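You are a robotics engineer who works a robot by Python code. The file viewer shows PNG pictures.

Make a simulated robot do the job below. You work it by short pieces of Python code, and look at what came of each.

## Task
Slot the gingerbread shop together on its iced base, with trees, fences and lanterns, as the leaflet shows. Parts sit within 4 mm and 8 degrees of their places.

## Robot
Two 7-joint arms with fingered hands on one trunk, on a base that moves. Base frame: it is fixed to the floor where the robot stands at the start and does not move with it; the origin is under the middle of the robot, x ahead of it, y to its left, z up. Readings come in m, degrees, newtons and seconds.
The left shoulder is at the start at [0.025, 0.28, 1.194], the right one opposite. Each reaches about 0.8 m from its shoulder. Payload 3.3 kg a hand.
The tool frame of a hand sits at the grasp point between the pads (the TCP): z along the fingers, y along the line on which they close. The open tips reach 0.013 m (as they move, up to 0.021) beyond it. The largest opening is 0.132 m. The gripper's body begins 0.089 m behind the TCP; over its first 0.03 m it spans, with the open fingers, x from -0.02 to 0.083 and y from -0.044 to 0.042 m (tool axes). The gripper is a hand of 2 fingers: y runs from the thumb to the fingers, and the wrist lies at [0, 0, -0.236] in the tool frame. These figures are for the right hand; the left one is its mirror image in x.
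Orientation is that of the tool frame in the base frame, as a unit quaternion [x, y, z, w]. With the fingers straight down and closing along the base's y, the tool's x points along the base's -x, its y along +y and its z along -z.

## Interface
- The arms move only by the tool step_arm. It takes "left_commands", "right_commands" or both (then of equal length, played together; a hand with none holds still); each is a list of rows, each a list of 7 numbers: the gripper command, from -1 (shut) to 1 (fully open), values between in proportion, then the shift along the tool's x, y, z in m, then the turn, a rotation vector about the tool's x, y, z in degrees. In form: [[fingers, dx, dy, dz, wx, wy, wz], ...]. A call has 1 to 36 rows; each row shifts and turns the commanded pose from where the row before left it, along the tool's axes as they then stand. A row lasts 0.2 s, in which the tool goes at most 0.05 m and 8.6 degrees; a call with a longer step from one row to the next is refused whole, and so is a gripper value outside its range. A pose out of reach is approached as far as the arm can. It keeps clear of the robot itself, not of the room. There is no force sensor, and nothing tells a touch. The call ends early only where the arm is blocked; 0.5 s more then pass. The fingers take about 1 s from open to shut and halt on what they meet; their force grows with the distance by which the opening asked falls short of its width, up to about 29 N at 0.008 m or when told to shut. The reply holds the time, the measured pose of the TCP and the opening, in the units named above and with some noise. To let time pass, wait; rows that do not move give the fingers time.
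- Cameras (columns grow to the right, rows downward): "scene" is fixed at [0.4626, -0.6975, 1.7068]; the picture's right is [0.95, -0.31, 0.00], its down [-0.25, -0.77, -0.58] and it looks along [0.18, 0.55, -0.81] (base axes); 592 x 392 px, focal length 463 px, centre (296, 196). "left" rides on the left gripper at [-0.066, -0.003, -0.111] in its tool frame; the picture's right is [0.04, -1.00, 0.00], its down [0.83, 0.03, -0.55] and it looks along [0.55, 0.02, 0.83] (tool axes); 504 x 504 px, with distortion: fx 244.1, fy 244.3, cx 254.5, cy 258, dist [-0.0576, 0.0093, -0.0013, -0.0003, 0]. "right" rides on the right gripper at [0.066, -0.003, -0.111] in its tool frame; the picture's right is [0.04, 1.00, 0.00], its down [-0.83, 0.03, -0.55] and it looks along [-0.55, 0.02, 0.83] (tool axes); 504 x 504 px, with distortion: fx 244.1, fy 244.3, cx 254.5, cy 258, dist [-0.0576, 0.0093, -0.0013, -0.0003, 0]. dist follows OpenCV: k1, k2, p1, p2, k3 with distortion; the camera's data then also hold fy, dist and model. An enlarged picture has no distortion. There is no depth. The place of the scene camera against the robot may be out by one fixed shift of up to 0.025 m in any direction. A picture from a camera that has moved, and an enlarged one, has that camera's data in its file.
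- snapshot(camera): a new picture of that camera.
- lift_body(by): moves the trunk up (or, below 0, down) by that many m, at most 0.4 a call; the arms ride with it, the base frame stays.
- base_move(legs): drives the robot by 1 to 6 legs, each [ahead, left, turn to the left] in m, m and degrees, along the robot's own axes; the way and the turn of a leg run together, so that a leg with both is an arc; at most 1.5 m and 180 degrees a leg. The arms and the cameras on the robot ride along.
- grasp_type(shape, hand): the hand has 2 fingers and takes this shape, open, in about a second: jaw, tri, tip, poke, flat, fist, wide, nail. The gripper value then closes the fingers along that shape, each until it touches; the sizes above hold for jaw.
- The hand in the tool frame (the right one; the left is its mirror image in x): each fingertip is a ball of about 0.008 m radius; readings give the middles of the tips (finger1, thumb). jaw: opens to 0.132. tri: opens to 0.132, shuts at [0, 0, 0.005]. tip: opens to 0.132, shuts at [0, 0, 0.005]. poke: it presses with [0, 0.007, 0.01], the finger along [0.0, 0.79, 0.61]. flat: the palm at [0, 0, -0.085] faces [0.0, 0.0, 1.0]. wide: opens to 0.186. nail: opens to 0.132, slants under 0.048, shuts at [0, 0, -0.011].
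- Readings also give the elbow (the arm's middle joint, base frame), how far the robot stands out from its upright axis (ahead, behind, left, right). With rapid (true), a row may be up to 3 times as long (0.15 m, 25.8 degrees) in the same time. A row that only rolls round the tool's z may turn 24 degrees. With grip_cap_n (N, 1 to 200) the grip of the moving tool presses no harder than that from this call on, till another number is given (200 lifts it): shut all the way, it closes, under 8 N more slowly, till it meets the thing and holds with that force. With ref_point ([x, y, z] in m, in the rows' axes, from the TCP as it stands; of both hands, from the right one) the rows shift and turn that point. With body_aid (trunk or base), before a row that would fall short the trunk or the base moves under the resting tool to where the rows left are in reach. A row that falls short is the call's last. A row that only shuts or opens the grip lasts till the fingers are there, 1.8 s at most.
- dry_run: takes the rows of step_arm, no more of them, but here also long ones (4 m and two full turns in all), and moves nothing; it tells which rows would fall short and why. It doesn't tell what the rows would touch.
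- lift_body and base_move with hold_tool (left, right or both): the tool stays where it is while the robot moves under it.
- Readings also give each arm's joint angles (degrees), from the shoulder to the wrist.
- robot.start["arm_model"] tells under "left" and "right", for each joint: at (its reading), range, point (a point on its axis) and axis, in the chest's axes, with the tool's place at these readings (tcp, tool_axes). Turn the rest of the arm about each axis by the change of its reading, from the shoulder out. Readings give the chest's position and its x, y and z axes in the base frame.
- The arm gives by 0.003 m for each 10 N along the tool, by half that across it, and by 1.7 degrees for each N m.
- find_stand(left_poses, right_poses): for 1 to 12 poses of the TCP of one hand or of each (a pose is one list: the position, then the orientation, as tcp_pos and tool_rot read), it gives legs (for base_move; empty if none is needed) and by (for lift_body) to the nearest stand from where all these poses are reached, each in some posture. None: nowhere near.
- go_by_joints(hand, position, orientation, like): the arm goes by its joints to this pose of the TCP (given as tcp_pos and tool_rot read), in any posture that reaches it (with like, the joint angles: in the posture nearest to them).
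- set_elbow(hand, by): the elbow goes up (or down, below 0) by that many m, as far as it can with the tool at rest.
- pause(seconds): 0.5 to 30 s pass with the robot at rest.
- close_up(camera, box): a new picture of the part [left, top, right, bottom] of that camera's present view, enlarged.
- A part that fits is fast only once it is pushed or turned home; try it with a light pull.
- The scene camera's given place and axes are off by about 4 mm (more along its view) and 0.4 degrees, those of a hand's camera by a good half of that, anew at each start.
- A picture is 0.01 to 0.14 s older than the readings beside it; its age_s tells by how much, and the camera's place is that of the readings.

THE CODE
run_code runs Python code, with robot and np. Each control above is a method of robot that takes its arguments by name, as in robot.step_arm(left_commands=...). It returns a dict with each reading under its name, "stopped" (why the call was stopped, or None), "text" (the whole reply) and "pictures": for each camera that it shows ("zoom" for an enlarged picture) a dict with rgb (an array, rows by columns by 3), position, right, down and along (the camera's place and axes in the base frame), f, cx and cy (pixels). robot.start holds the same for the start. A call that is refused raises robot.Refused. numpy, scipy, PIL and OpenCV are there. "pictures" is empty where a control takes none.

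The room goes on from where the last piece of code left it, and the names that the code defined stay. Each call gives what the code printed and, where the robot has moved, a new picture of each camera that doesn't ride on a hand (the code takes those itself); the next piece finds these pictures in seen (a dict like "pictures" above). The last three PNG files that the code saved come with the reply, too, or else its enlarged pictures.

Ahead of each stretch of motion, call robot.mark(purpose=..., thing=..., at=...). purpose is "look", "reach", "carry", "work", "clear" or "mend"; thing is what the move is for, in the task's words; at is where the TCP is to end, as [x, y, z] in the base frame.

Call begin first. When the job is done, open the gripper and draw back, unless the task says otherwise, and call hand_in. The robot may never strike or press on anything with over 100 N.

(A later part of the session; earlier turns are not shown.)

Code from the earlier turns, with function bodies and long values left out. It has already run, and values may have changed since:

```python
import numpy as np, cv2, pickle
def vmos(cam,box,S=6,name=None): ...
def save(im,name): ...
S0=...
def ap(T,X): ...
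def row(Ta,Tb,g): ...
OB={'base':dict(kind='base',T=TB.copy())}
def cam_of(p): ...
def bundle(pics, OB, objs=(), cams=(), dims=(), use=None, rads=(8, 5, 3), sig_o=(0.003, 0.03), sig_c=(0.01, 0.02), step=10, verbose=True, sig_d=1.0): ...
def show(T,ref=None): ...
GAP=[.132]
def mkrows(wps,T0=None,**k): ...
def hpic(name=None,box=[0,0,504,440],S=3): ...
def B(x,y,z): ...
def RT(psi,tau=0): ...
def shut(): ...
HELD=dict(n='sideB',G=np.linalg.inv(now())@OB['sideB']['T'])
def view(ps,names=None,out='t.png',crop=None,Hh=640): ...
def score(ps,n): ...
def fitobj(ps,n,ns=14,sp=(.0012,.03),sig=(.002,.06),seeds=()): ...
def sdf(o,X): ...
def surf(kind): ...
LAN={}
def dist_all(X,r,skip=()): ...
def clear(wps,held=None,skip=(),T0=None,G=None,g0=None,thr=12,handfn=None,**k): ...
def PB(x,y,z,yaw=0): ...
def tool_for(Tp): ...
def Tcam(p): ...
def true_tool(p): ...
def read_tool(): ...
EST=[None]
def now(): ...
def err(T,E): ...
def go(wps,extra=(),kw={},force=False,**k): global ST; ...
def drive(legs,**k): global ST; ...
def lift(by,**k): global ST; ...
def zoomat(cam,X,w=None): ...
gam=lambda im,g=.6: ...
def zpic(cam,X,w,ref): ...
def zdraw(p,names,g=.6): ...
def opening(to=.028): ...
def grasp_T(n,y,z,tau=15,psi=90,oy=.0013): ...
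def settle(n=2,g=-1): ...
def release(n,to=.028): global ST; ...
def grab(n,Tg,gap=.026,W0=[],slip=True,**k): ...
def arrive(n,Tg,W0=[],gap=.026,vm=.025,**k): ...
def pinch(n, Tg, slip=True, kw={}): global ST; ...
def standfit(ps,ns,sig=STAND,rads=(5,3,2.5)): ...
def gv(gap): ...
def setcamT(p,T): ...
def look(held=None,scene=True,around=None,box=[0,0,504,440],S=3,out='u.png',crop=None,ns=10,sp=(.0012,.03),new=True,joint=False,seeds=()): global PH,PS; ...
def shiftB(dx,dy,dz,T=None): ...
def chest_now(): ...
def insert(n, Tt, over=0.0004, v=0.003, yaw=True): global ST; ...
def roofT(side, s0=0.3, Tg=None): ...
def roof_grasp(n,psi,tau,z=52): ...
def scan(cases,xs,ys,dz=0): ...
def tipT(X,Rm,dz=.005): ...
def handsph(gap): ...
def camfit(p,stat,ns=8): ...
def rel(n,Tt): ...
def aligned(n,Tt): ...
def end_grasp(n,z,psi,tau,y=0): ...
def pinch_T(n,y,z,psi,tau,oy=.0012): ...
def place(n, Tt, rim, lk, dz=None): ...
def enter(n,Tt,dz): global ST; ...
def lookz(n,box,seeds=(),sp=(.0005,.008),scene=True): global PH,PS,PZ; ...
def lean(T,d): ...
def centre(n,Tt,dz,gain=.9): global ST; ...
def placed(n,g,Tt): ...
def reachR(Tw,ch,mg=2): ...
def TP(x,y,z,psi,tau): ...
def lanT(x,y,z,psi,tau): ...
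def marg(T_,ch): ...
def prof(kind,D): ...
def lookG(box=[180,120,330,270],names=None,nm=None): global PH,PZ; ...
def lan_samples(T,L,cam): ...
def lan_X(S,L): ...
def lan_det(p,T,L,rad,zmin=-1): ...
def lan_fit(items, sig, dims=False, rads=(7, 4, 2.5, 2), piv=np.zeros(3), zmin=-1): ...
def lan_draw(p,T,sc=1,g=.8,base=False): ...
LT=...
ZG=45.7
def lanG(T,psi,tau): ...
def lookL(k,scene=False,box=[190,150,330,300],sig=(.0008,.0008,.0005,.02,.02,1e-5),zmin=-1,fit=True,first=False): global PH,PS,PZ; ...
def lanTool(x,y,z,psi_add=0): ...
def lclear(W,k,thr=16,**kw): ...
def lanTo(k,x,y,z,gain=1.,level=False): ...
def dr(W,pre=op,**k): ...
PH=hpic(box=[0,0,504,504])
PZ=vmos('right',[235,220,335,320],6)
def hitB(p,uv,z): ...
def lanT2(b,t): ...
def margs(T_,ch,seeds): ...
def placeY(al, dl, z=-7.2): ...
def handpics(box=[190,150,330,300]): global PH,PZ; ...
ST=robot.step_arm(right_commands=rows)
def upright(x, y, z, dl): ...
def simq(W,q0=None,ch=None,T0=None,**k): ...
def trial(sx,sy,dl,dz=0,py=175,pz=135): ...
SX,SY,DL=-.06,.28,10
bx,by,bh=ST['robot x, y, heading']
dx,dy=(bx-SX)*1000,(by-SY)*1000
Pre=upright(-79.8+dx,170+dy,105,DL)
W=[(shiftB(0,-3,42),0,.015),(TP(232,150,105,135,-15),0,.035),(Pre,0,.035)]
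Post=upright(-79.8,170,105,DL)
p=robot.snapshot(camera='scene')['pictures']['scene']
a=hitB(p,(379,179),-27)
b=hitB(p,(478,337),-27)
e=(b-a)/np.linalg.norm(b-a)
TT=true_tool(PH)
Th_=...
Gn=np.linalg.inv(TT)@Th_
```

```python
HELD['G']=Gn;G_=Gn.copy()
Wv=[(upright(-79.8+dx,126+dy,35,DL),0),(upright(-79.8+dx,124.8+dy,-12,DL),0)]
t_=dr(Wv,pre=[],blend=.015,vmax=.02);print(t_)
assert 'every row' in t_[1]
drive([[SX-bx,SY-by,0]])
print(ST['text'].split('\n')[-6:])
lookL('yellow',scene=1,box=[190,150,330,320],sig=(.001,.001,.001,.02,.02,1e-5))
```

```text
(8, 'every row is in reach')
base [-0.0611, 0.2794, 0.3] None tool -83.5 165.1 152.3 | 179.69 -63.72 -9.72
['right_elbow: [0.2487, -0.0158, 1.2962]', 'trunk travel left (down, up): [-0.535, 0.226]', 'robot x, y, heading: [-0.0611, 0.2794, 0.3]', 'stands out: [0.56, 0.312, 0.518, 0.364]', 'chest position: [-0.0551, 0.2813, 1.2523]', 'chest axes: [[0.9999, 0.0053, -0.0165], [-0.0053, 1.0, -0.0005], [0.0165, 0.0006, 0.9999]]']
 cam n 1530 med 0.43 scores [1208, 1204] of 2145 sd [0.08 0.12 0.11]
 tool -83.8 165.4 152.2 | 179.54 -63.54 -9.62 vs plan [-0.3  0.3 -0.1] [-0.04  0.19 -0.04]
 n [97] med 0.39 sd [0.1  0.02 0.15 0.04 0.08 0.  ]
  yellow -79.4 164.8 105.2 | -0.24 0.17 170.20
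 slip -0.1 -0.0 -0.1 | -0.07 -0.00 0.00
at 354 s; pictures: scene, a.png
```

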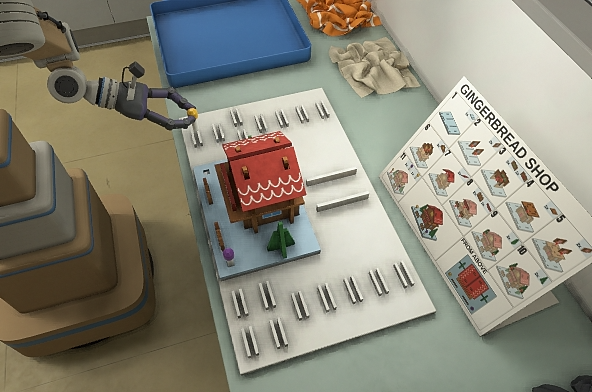

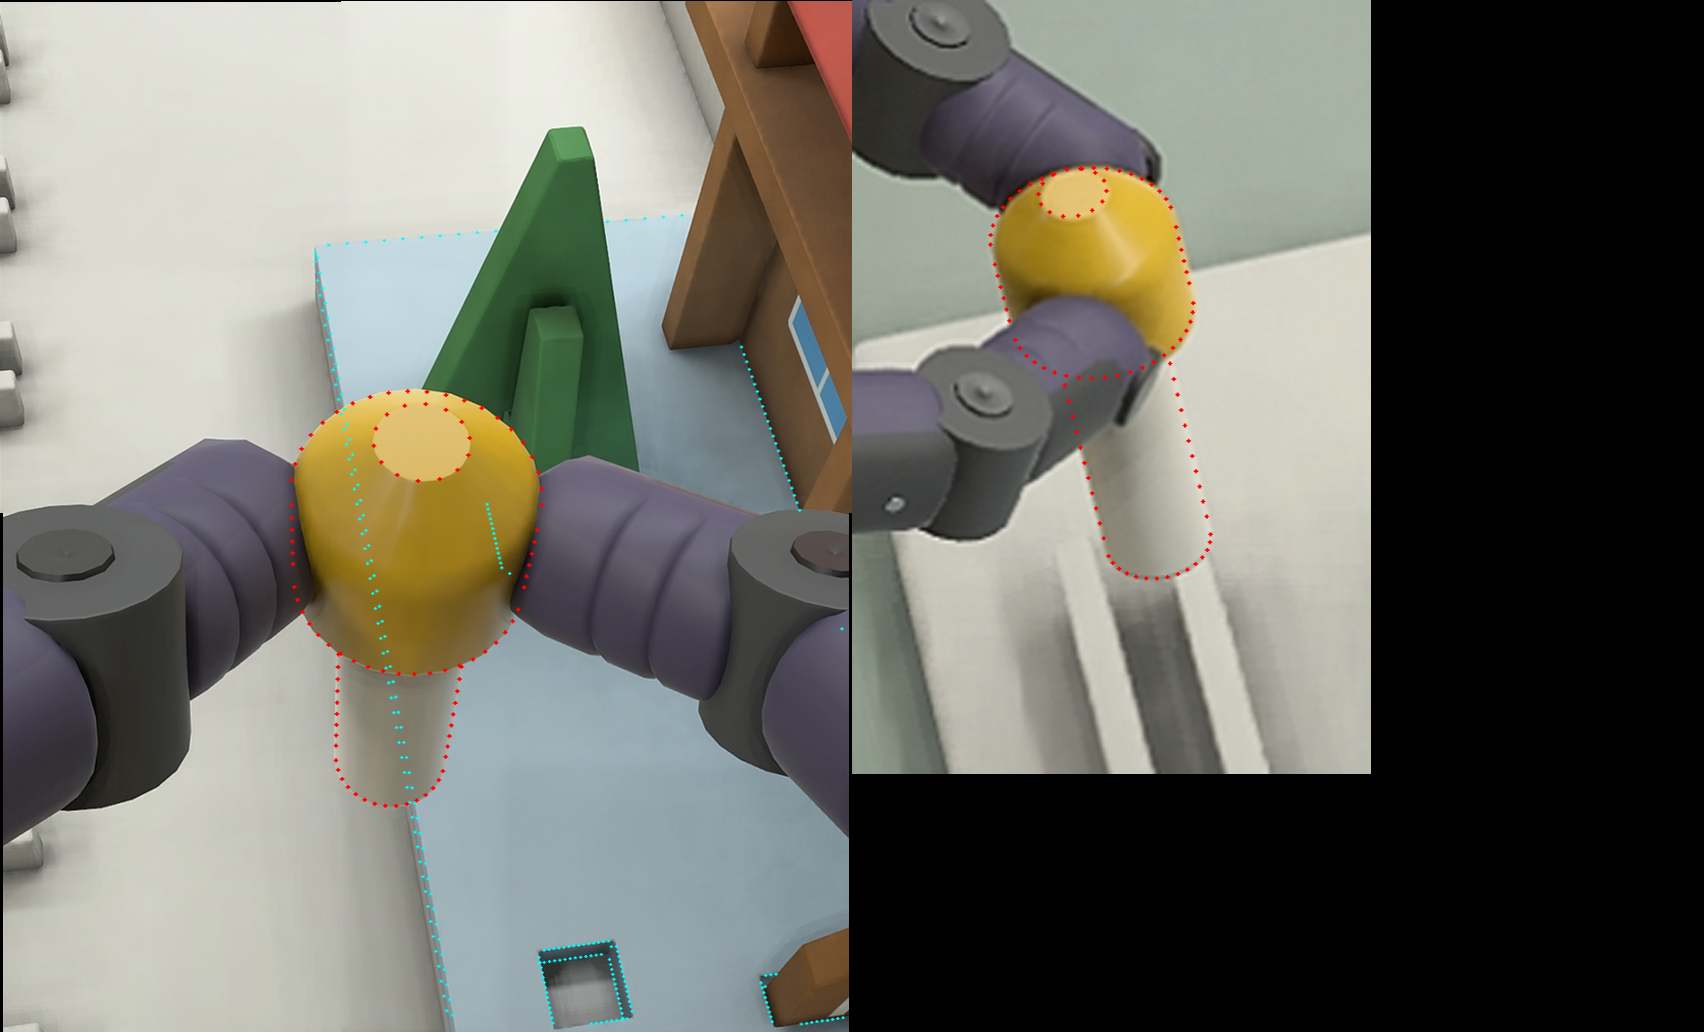

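```python
standfit([PH,PZ],['ttopL','tlowL'],sig=(.001,.001,.001,.01,.01,.01))
G_=HELD['G'].copy()
W=[(upright(-79.8,127,38,DL),0,.018),(upright(-79.8,124.8,8.5,DL),0,.008)]
lclear(W,'yellow',thr=25,blend=.012,vend=.004)
go(W,extra=settle(2),blend=.012,vend=.004)
lookL('yellow',scene=2,box=[190,150,330,320],sig=(.0005,.0005,.0005,.01,.01,1e-5))
```

```text
ttopL 30.6 117.4 0.8 | -0.12 -0.59 0.95 [(72, 0.08), (152, 0.22)]
  tlowL 30.1 117.5 -7.4 | 0.09 -0.08 89.68 [(30, 0.24), (69, 0.18)]
 clear(9 rows): hand-base 9.9@9, hand-fenA 23.2@9
go t 356.5 rows 11 miss [-0.1  0.2  0.8] [ 0.23 -0.39 -0.  ] gap 0.0221 q [91, 16, -146, 99, -32, -71, -92] 
 cam n 1567 med 0.59 scores [1169, 1149] of 2146 sd [0.07 0.07 0.08]
 tool -84.7 126.3 55.8 | 179.34 -63.63 -9.50 vs plan [-0.7  0.7  0.2] [ 0.1  -0.28 -0.09]
 n [96, 97] med 0.39 sd [0.04 0.02 0.06 0.05 0.06 0.  ]
  yellow -80.1 125.7 8.2 | -0.25 -0.05 170.14
 slip -0.2 -0.2 -0.5 | -0.10 -0.31 0.00
at 357 s; pictures: scene, a.png
```

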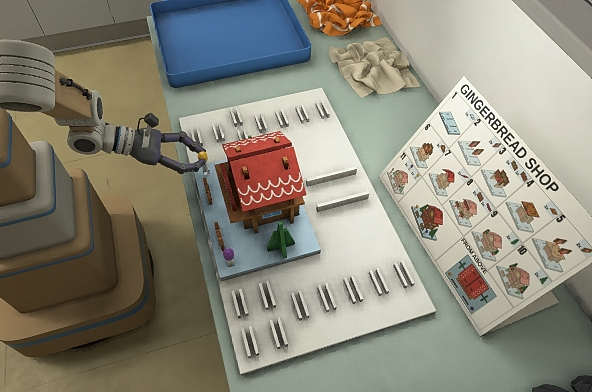

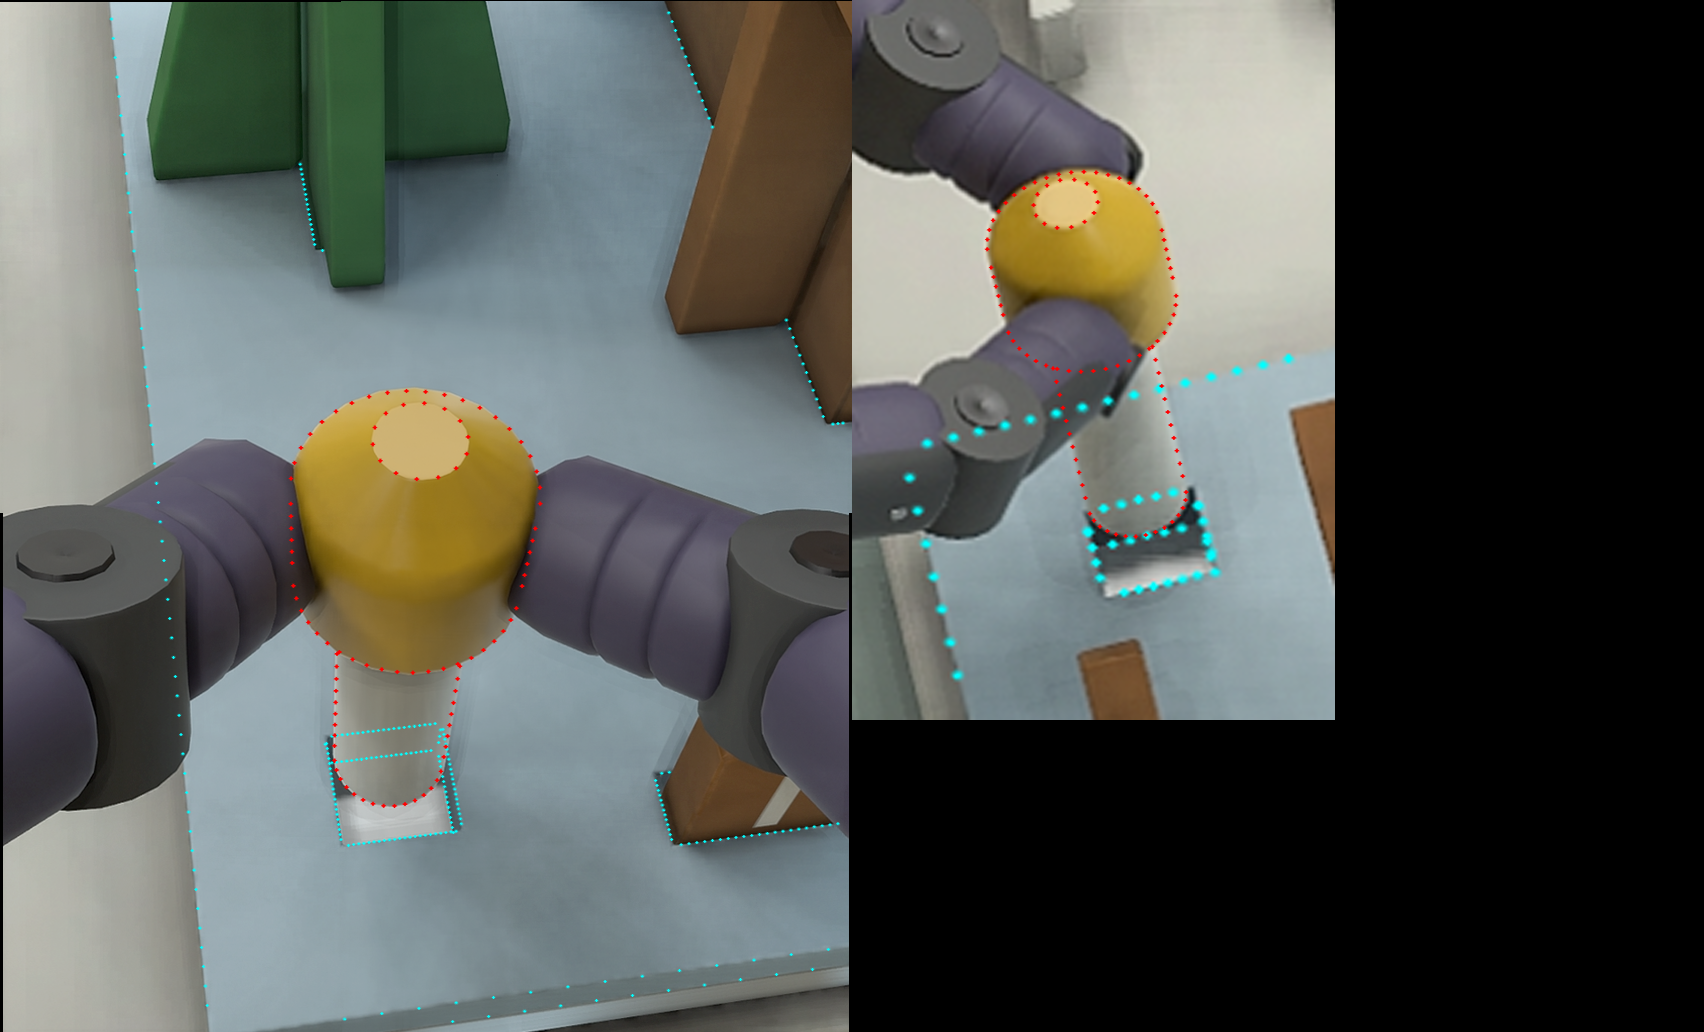

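```python
k='yellow'
go([(lanTo(k,-79.8,124.8,2.7,.9),0,.003)],extra=settle(2),vend=.003)
lookL(k,scene=2,box=[190,150,330,320],sig=(.0005,.0005,.0005,.01,.01,1e-5))
```

```text
go t 357.4 rows 4 miss [-0.1 -0.5 -0.5] [ 0.09 -0.13  0.01] gap 0.0221 q [90, 16, -147, 98, -29, -71, -94] 
 cam n 1611 med 0.61 scores [1157, 1150] of 2155 sd [0.06 0.06 0.08]
 tool -84.3 125.1 49.9 | 179.27 -63.63 -9.44 vs plan [ 0.2 -0.4 -0.4] [-0.03  0.   -0.  ]
 n [96, 98] med 0.46 sd [0.04 0.02 0.06 0.06 0.07 0.  ]
  yellow -79.6 124.3 2.3 | -0.10 0.03 170.14
 slip -0.1 0.1 0.0 | 0.13 0.08 0.00
at 357 s; pictures: scene, a.png
```

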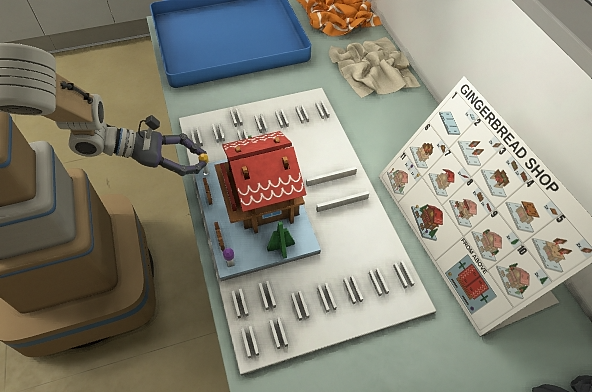

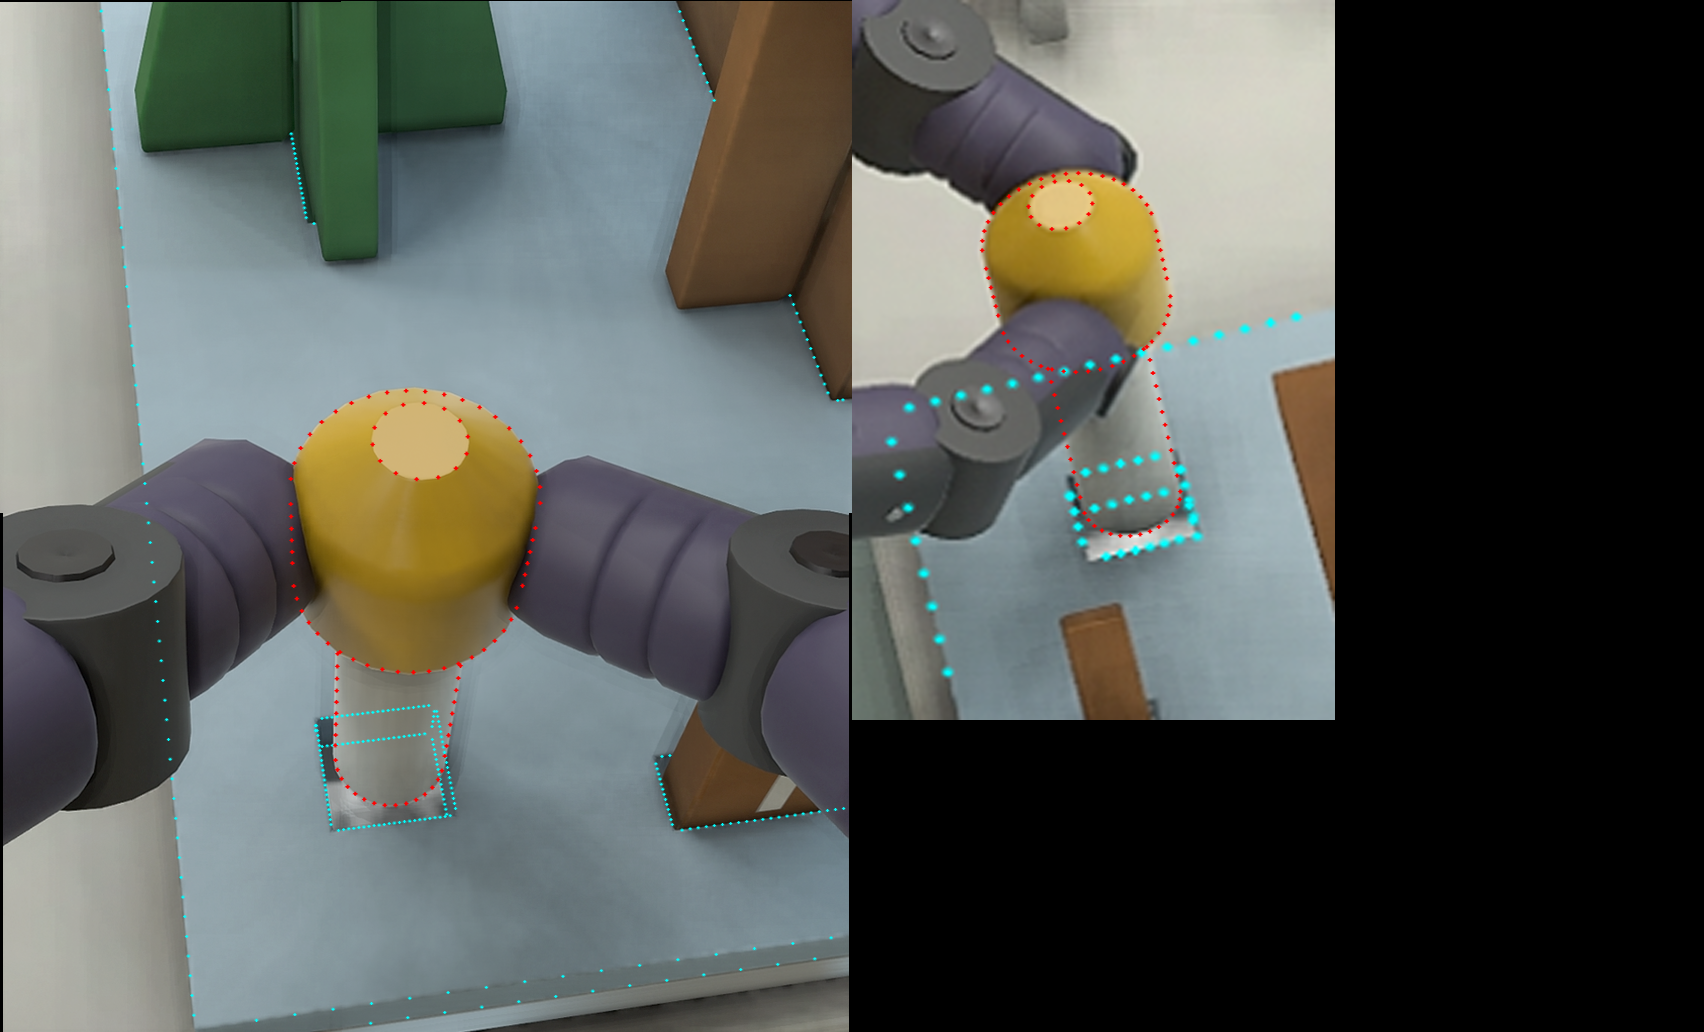

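```python
A=shiftB(-.15,.45,-.3);Bt=shiftB(-.15,.45,-4.4)
rows=[row(now(),A,-1)];EST[0]=A;rows+=mkrows([(Bt,0)],vmax=.0015,vend=.0008,acc=.001)+settle(1)
tx=robot.dry_run(right_commands=rows)['text'].split('\n')[0];print(tx);assert 'every' in tx
ST=robot.step_arm(right_commands=rows);EST[0]=Bt;print(ST['stopped'],np.round(ST['right_joint angles']))
lookL(k,scene=2,box=[190,150,330,320],sig=(.0005,.0005,.0005,.01,.01,1e-5),zmin=2.5)
```

```text
every row is in reach
None [  89.   17. -147.   97.  -26.  -71.  -98.]
 cam n 1628 med 0.61 scores [1182, 1159] of 2153 sd [0.06 0.06 0.07]
 tool -84.1 125.1 45.6 | 179.35 -63.65 -9.49 vs plan [ 0.4 -0.4  0.1] [ 0.03 -0.03  0.02]
 n [80, 82] med 0.42 sd [0.04 0.02 0.07 0.06 0.14 0.  ]
  yellow -79.3 124.4 -1.9 | -0.08 0.09 170.16
 slip -0.0 0.0 0.0 | 0.05 0.04 0.00
at 359 s; pictures: scene, a.png
```

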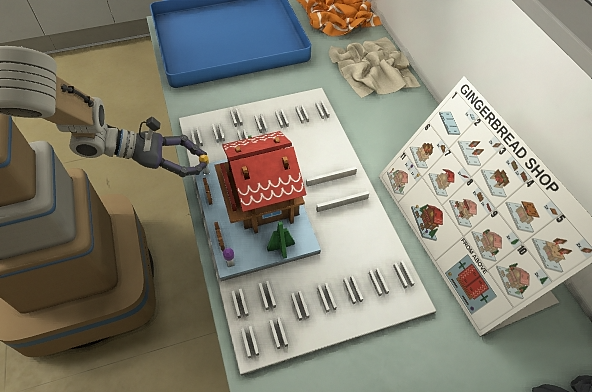

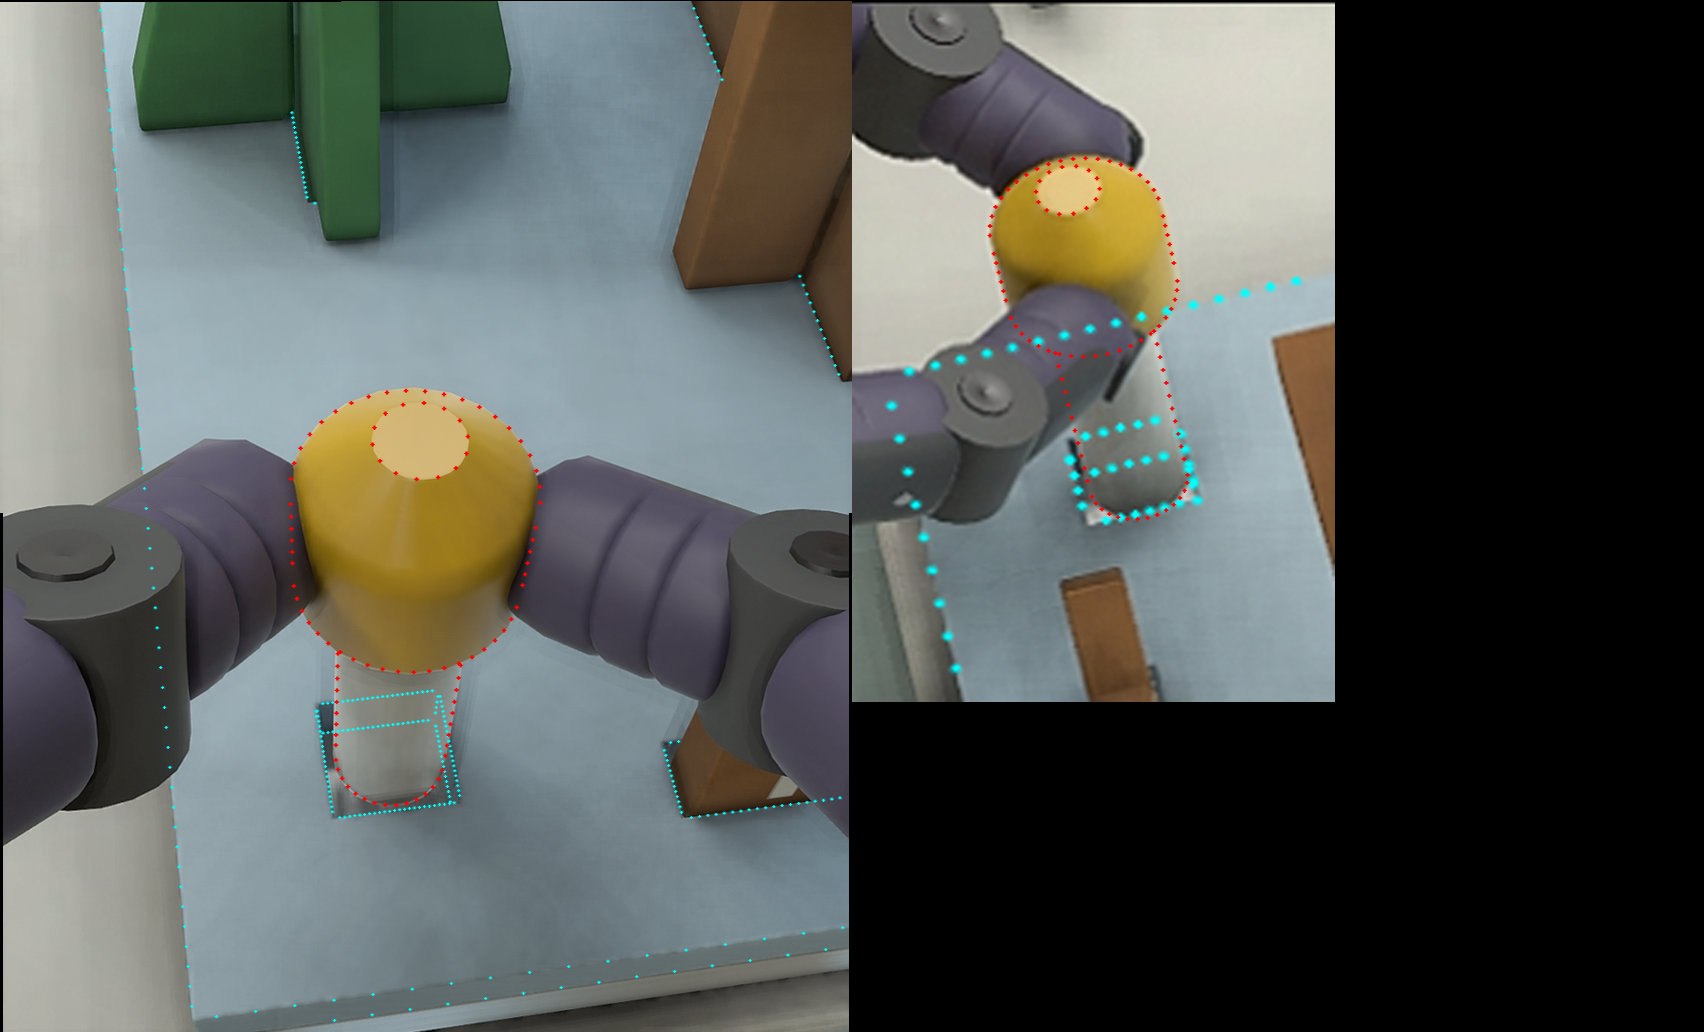

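```python
go([(shiftB(-.7,.3,-5.6),0,.0025)],extra=settle(1),vend=.0015)
lookL(k,scene=2,box=[190,150,330,320],sig=(.0005,.0005,.0005,.01,.01,1e-5),zmin=9)
```

```text
go t 359.7 rows 4 miss [-0.2  0.1  0.3] [ 0.02 -0.08  0.09] gap 0.0221 q [88, 17, -147, 96, -24, -72, -99] 
 cam n 1628 med 0.61 scores [1182, 1140] of 2120 sd [0.06 0.06 0.08]
 tool -84.5 125.8 40.7 | 179.36 -63.73 -9.53 vs plan [0.3 0.4 0.6] [-0.01 -0.07 -0.03]
 n [75, 76] med 0.40 sd [0.05 0.02 0.07 0.08 0.15 0.  ]
  yellow -79.7 124.9 -6.8 | 0.07 0.18 170.13
 slip 0.0 0.1 0.1 | 0.15 0.03 0.00
at 360 s; pictures: scene, a.png
```

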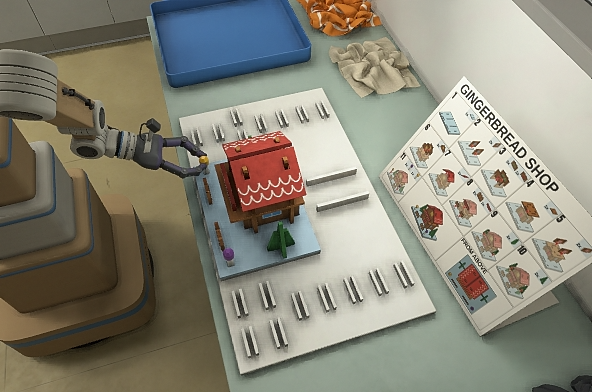

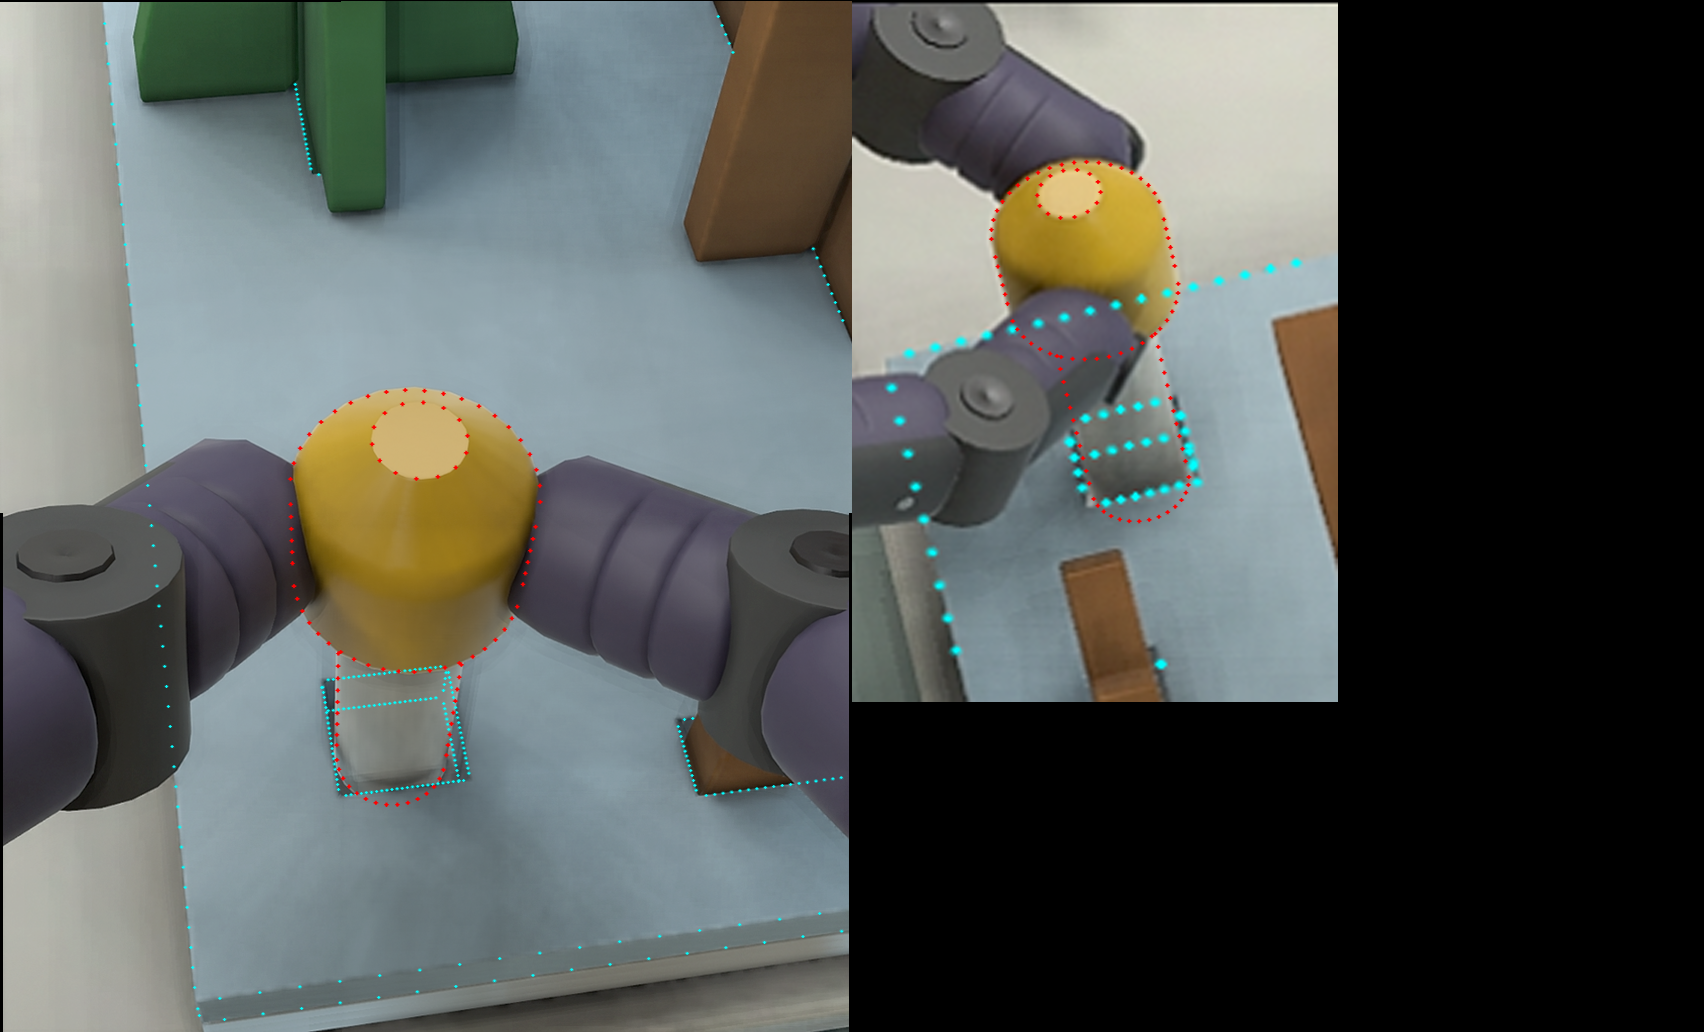

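```python
EST[0]=shiftB(-.2,-.3,-.5)
LT['yellow']=PB(-79.7,124.9,-7.2);LAN['yellow']=LT['yellow'][:3,3].copy()
Ef=lean(shiftB(-40,22,150),22)
W=[(shiftB(-10,2,32),.038,.008),(lean(shiftB(-26,12,90),10),.08,.025),(Ef,.13,.025)]
op=[[gv(g),0,0,0,0,0,0] for g in(.017,.0205,.024,.029,.035,.035)]
GAP[0]=.035;clear(W,thr=20,blend=.012,vend=.004)
rows=op+mkrows(W,blend=.012,vend=.004)+settle(1,gv(.13));tx=robot.dry_run(right_commands=rows)['text'];print(len(rows),tx.split('\n')[0],show(Ef))
assert 'fall short' not in tx
robot.mark(purpose='clear',thing='yellow lantern',at=[float(v) for v in Ef[:3,3]])
ST=robot.step_arm(right_commands=rows);EST[0]=Ef.copy();GAP[0]=.13;HELD.clear()
print(ST['stopped'],err(read_tool(),Ef),np.round(ST['right_joint angles']),ST['right_finger_gap'])
PS=vmos('scene',[185,120,330,290],6);PS['fit']=dict(S0['fit']);save(PS['rgb'],'a.png')
PH=hpic(box=[0,0,504,504]);camfit(PH,list(OB));save(cv2.resize(PH['rgb'],None,fx=.75,fy=.75,interpolation=cv2.INTER_AREA),'b.png')
```

```text
clear(11 rows): hand-fenA 8.6@1, hand-yellow 6.4@1
18 every row is in reach -124.7 147.5 190.2 | 174.41 -41.92 -5.51
None [-0.4  0.4 -0.6] [0.28 0.23 0.4 ] [ 105.   28. -107.  115.  -84.  -34.  -84.] 0.1302
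 cam n 1632 med 0.37 scores [1344, 1343, 794] of 1972 sd [0.1  0.13 0.09]
at 364 s; pictures: scene, a.png, b.png
```

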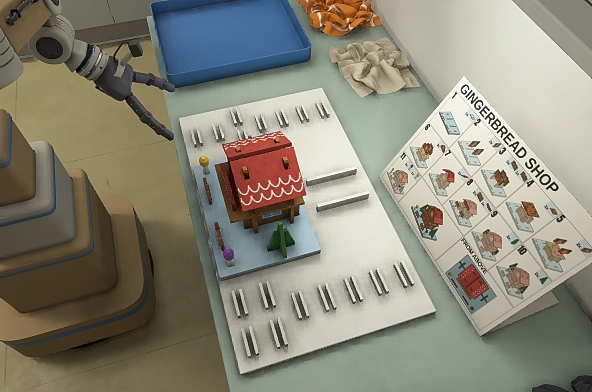

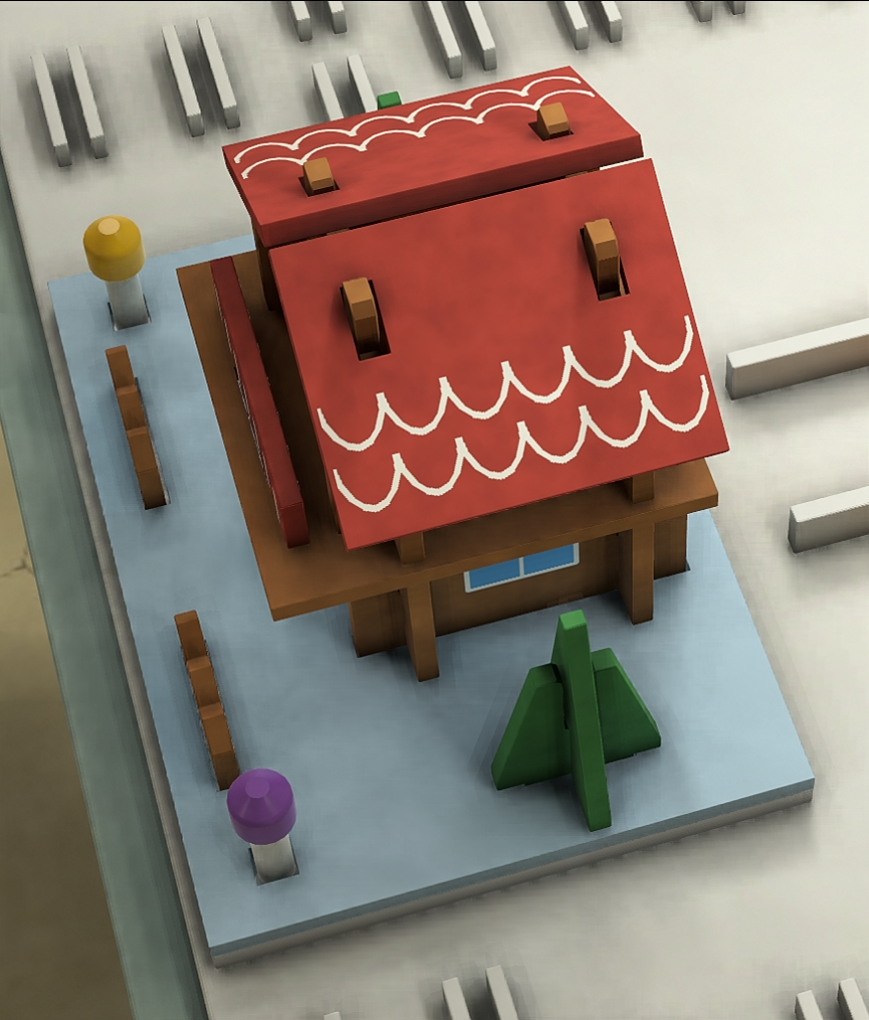

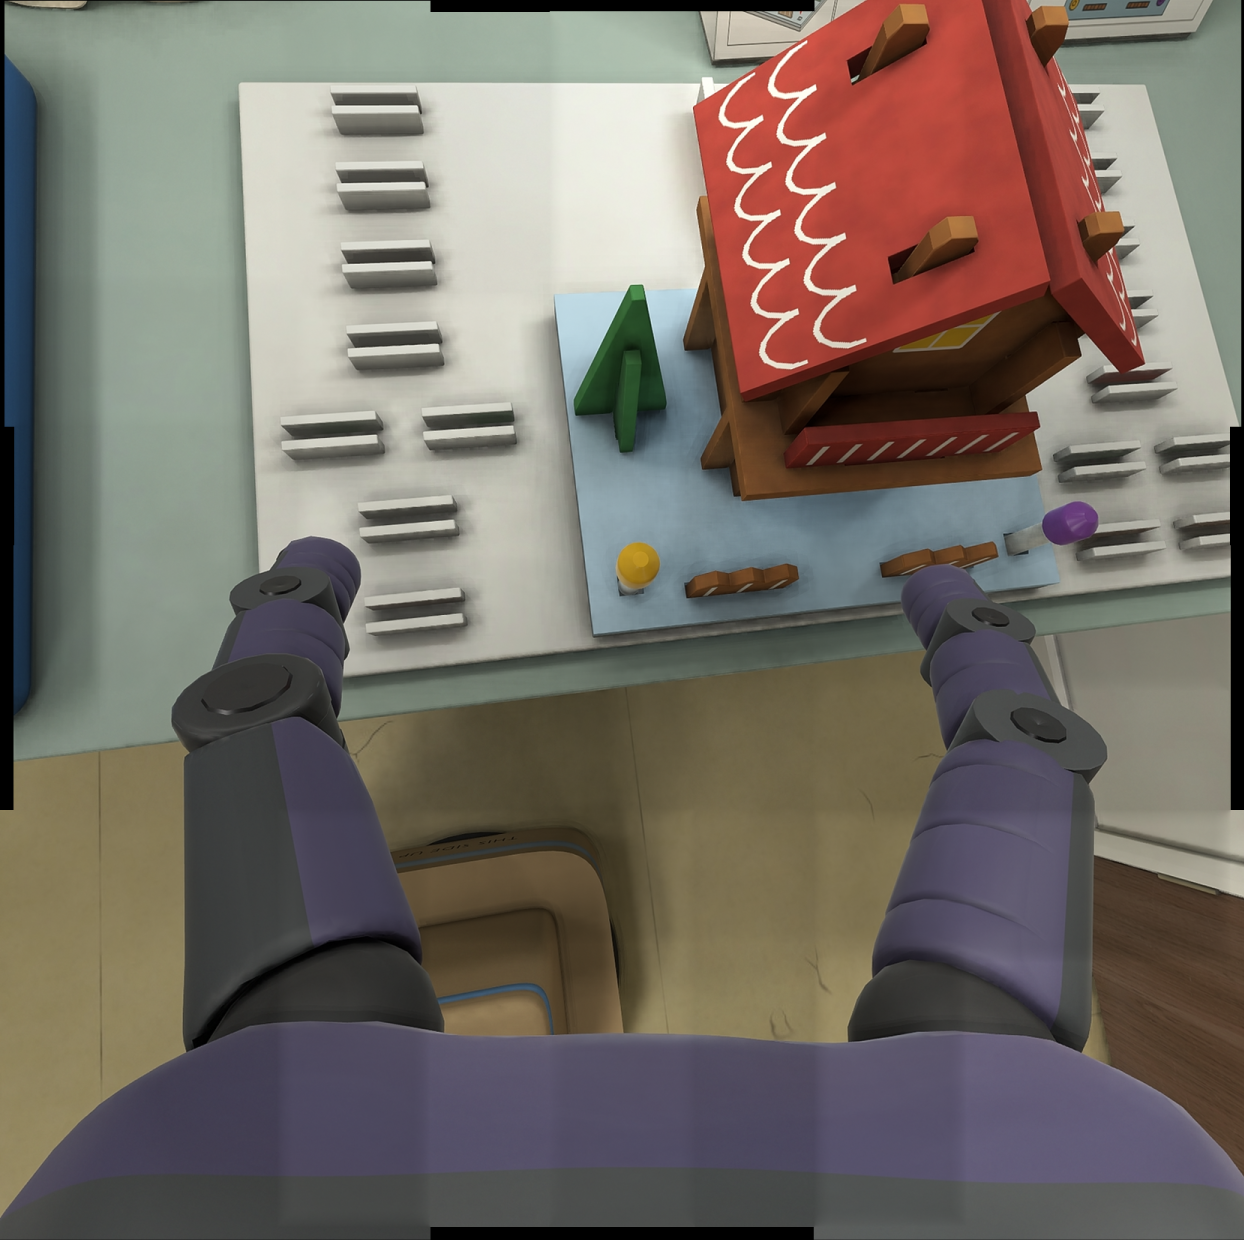

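```python
keep={n_:OB[n_]['T'].copy() for n_ in OB}
for o_ in OB.values():o_.pop('piv',None)
names=[n_ for n_ in OB if n_!='base']
o=bundle([PS,PH],OB,objs=names,rads=(5,3,2.5),sig_o=(.001,.012),step=7)
for n_ in names:print('%-6s'%n_,show(OB[n_]['T']),' moved',show(OB[n_]['T'],keep[n_]),[v[0] for (a,m),v in o['stat'].items() if m==n_])
bundle([PS],OB,objs=['base'],use=['base'],rads=(5,3),sig_o=(.001,.01),step=7);print('base',show(OB['base']['T'],keep['base']));OB['base']['T']=keep['base']
for k_ in('yellow','purple'):
    LT[k_]=lan_fit({k_:(LT[k_],[PS,PH])},np.array([.001,.001,.001,.03,.03,1e-5]),rads=(6,4,2.5),zmin=9)[k_]
a=robot.start['pictures']['scene']['rgb'];b=robot.snapshot(camera='scene')['pictures']['scene']['rgb']
df=np.abs(cv2.GaussianBlur(a,(0,0),1).astype(int)-cv2.GaussianBlur(b,(0,0),1).astype(int)).clip(0,63).astype(np.uint8)*4
save(np.vstack([np.hstack([a,b]),np.hstack([df,df*0])]),'c.png')
```

```text
pic 0 n 1398 med 0.26; pic 1 n 1336 med 0.21;
upA    28.3 50.4 71.4 | 0.00 0.09 90.15  moved 0.1 0.6 -0.1 | -0.06 0.27 -0.17 [22, 35]
sideA  29.4 -50.1 -7.4 | -0.12 -0.01 -90.04  moved 0.0 -0.0 0.0 | -0.08 -0.01 0.04 [20]
tlowL  30.1 117.6 -7.3 | 0.09 -0.09 89.62  moved 0.0 0.0 0.0 | 0.01 -0.01 -0.06 [46]
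ttopL  30.2 117.5 1.0 | 0.15 -0.07 0.82  moved -0.4 0.1 0.2 | 0.27 0.53 -0.12 [5, 101]
door   -10.6 0.2 0.9 | -0.03 0.15 -0.11  moved -0.1 -0.1 0.1 | -0.06 0.10 -0.01 [36, 27]
upB    28.8 -49.0 71.2 | 0.19 -0.15 90.30  moved 0.2 0.2 0.3 | 0.13 -0.22 -0.09 [14, 63]
sideB  29.1 49.8 -7.3 | -0.04 -0.02 -89.92  moved 0.2 -0.2 0.0 | -0.03 -0.03 0.07 [1]
gabL   -11.6 0.1 79.0 | 0.27 0.12 0.48  moved -0.2 0.0 0.3 | 0.19 0.33 0.10 [38, 82]
fenA   -88.6 62.0 -7.1 | 0.10 0.23 0.09  moved -0.1 0.1 0.1 | 0.07 0.19 0.05 [59, 35]
fenB   -87.8 -61.7 -7.0 | 0.03 0.07 0.58  moved 0.0 -0.1 0.2 | 0.02 0.02 -0.06 [69, 39]
tlowR  30.3 -118.9 -7.2 | 0.00 0.40 89.05  moved -0.1 -0.0 -0.0 | -0.02 0.02 -0.06 [74]
ttopR  30.5 -119.2 0.7 | -0.11 -0.01 -0.36  moved -0.1 -0.2 -0.0 | -0.14 0.01 -0.13 [75]
rail   -45.9 0.3 71.0 | -0.25 -0.11 -0.11  moved -0.5 0.4 -0.5 | -0.11 -0.25 -0.07 [121, 122]
roofA  28.0 86.9 118.6 | 0.00 58.01 -89.63  moved 0.1 0.2 -0.3 | 0.09 -0.02 0.02 [208, 311]
roofB  29.5 -86.7 118.6 | 0.02 58.04 90.41  moved 0.1 0.1 -0.0 | -0.03 -0.05 0.03 [343, 170]
back   68.9 0.3 0.7 | -0.01 0.12 0.24  moved -0.1 0.0 -0.0 | -0.02 0.09 -0.04 [34, 33]
gabR   68.7 0.3 79.0 | 0.03 0.13 0.47  moved -0.1 -0.2 0.0 | 0.02 0.05 -0.04 [35, 42]
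floor  28.9 0.3 70.4 | 0.07 0.00 0.04  moved -0.1 0.0 0.4 | 0.21 -0.07 0.08 [245, 229]
 pic 0 n 367 med 0.12;
base 0.1 0.2 -0.3 | 0.03 -0.03 -0.02
 n [84, 68] med 0.21 sd [0.16 0.38 0.11 0.44 0.21 0.  ]
  yellow -79.7 125.2 -6.7 | 0.22 -0.04 -0.00
 n [80, 79] med 0.24 sd [0.14 0.38 0.08 0.44 0.18 0.  ]
  purple -79.4 -124.5 -6.7 | 0.01 -0.10 0.00
at 364 s; pictures: c.png
```

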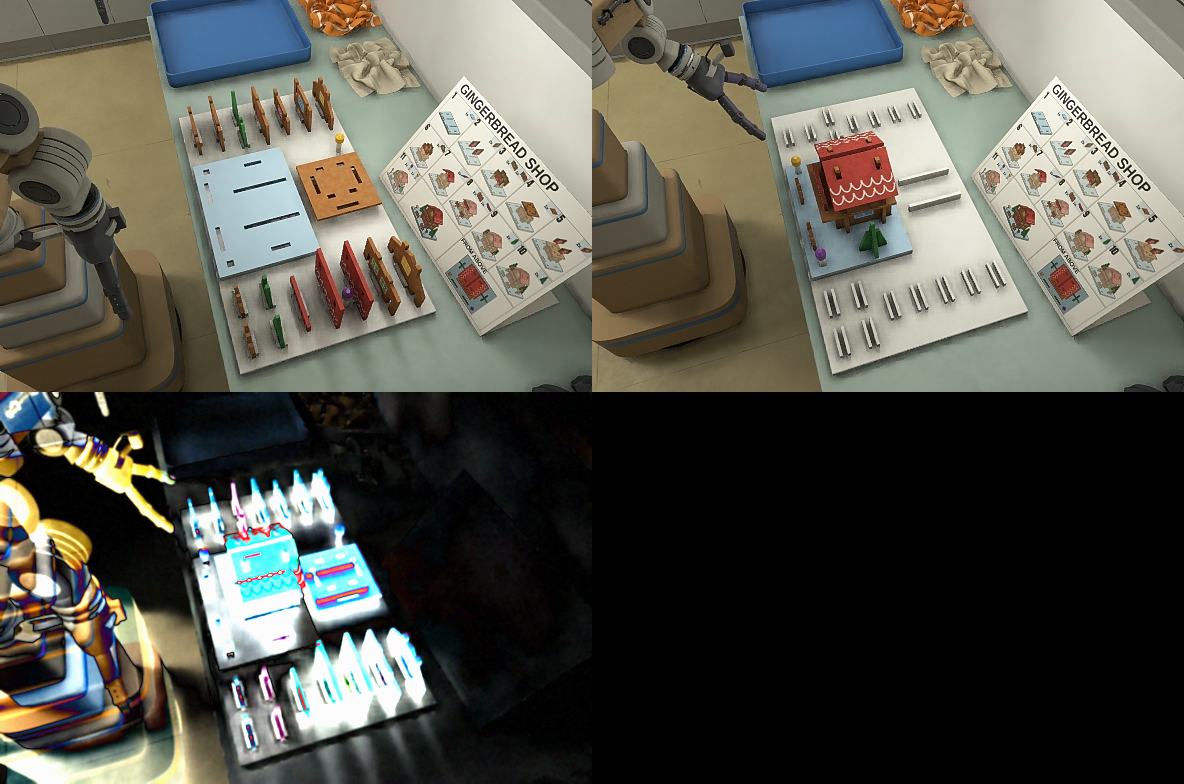

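Request:
hand_in()

```text
Handed in.
```

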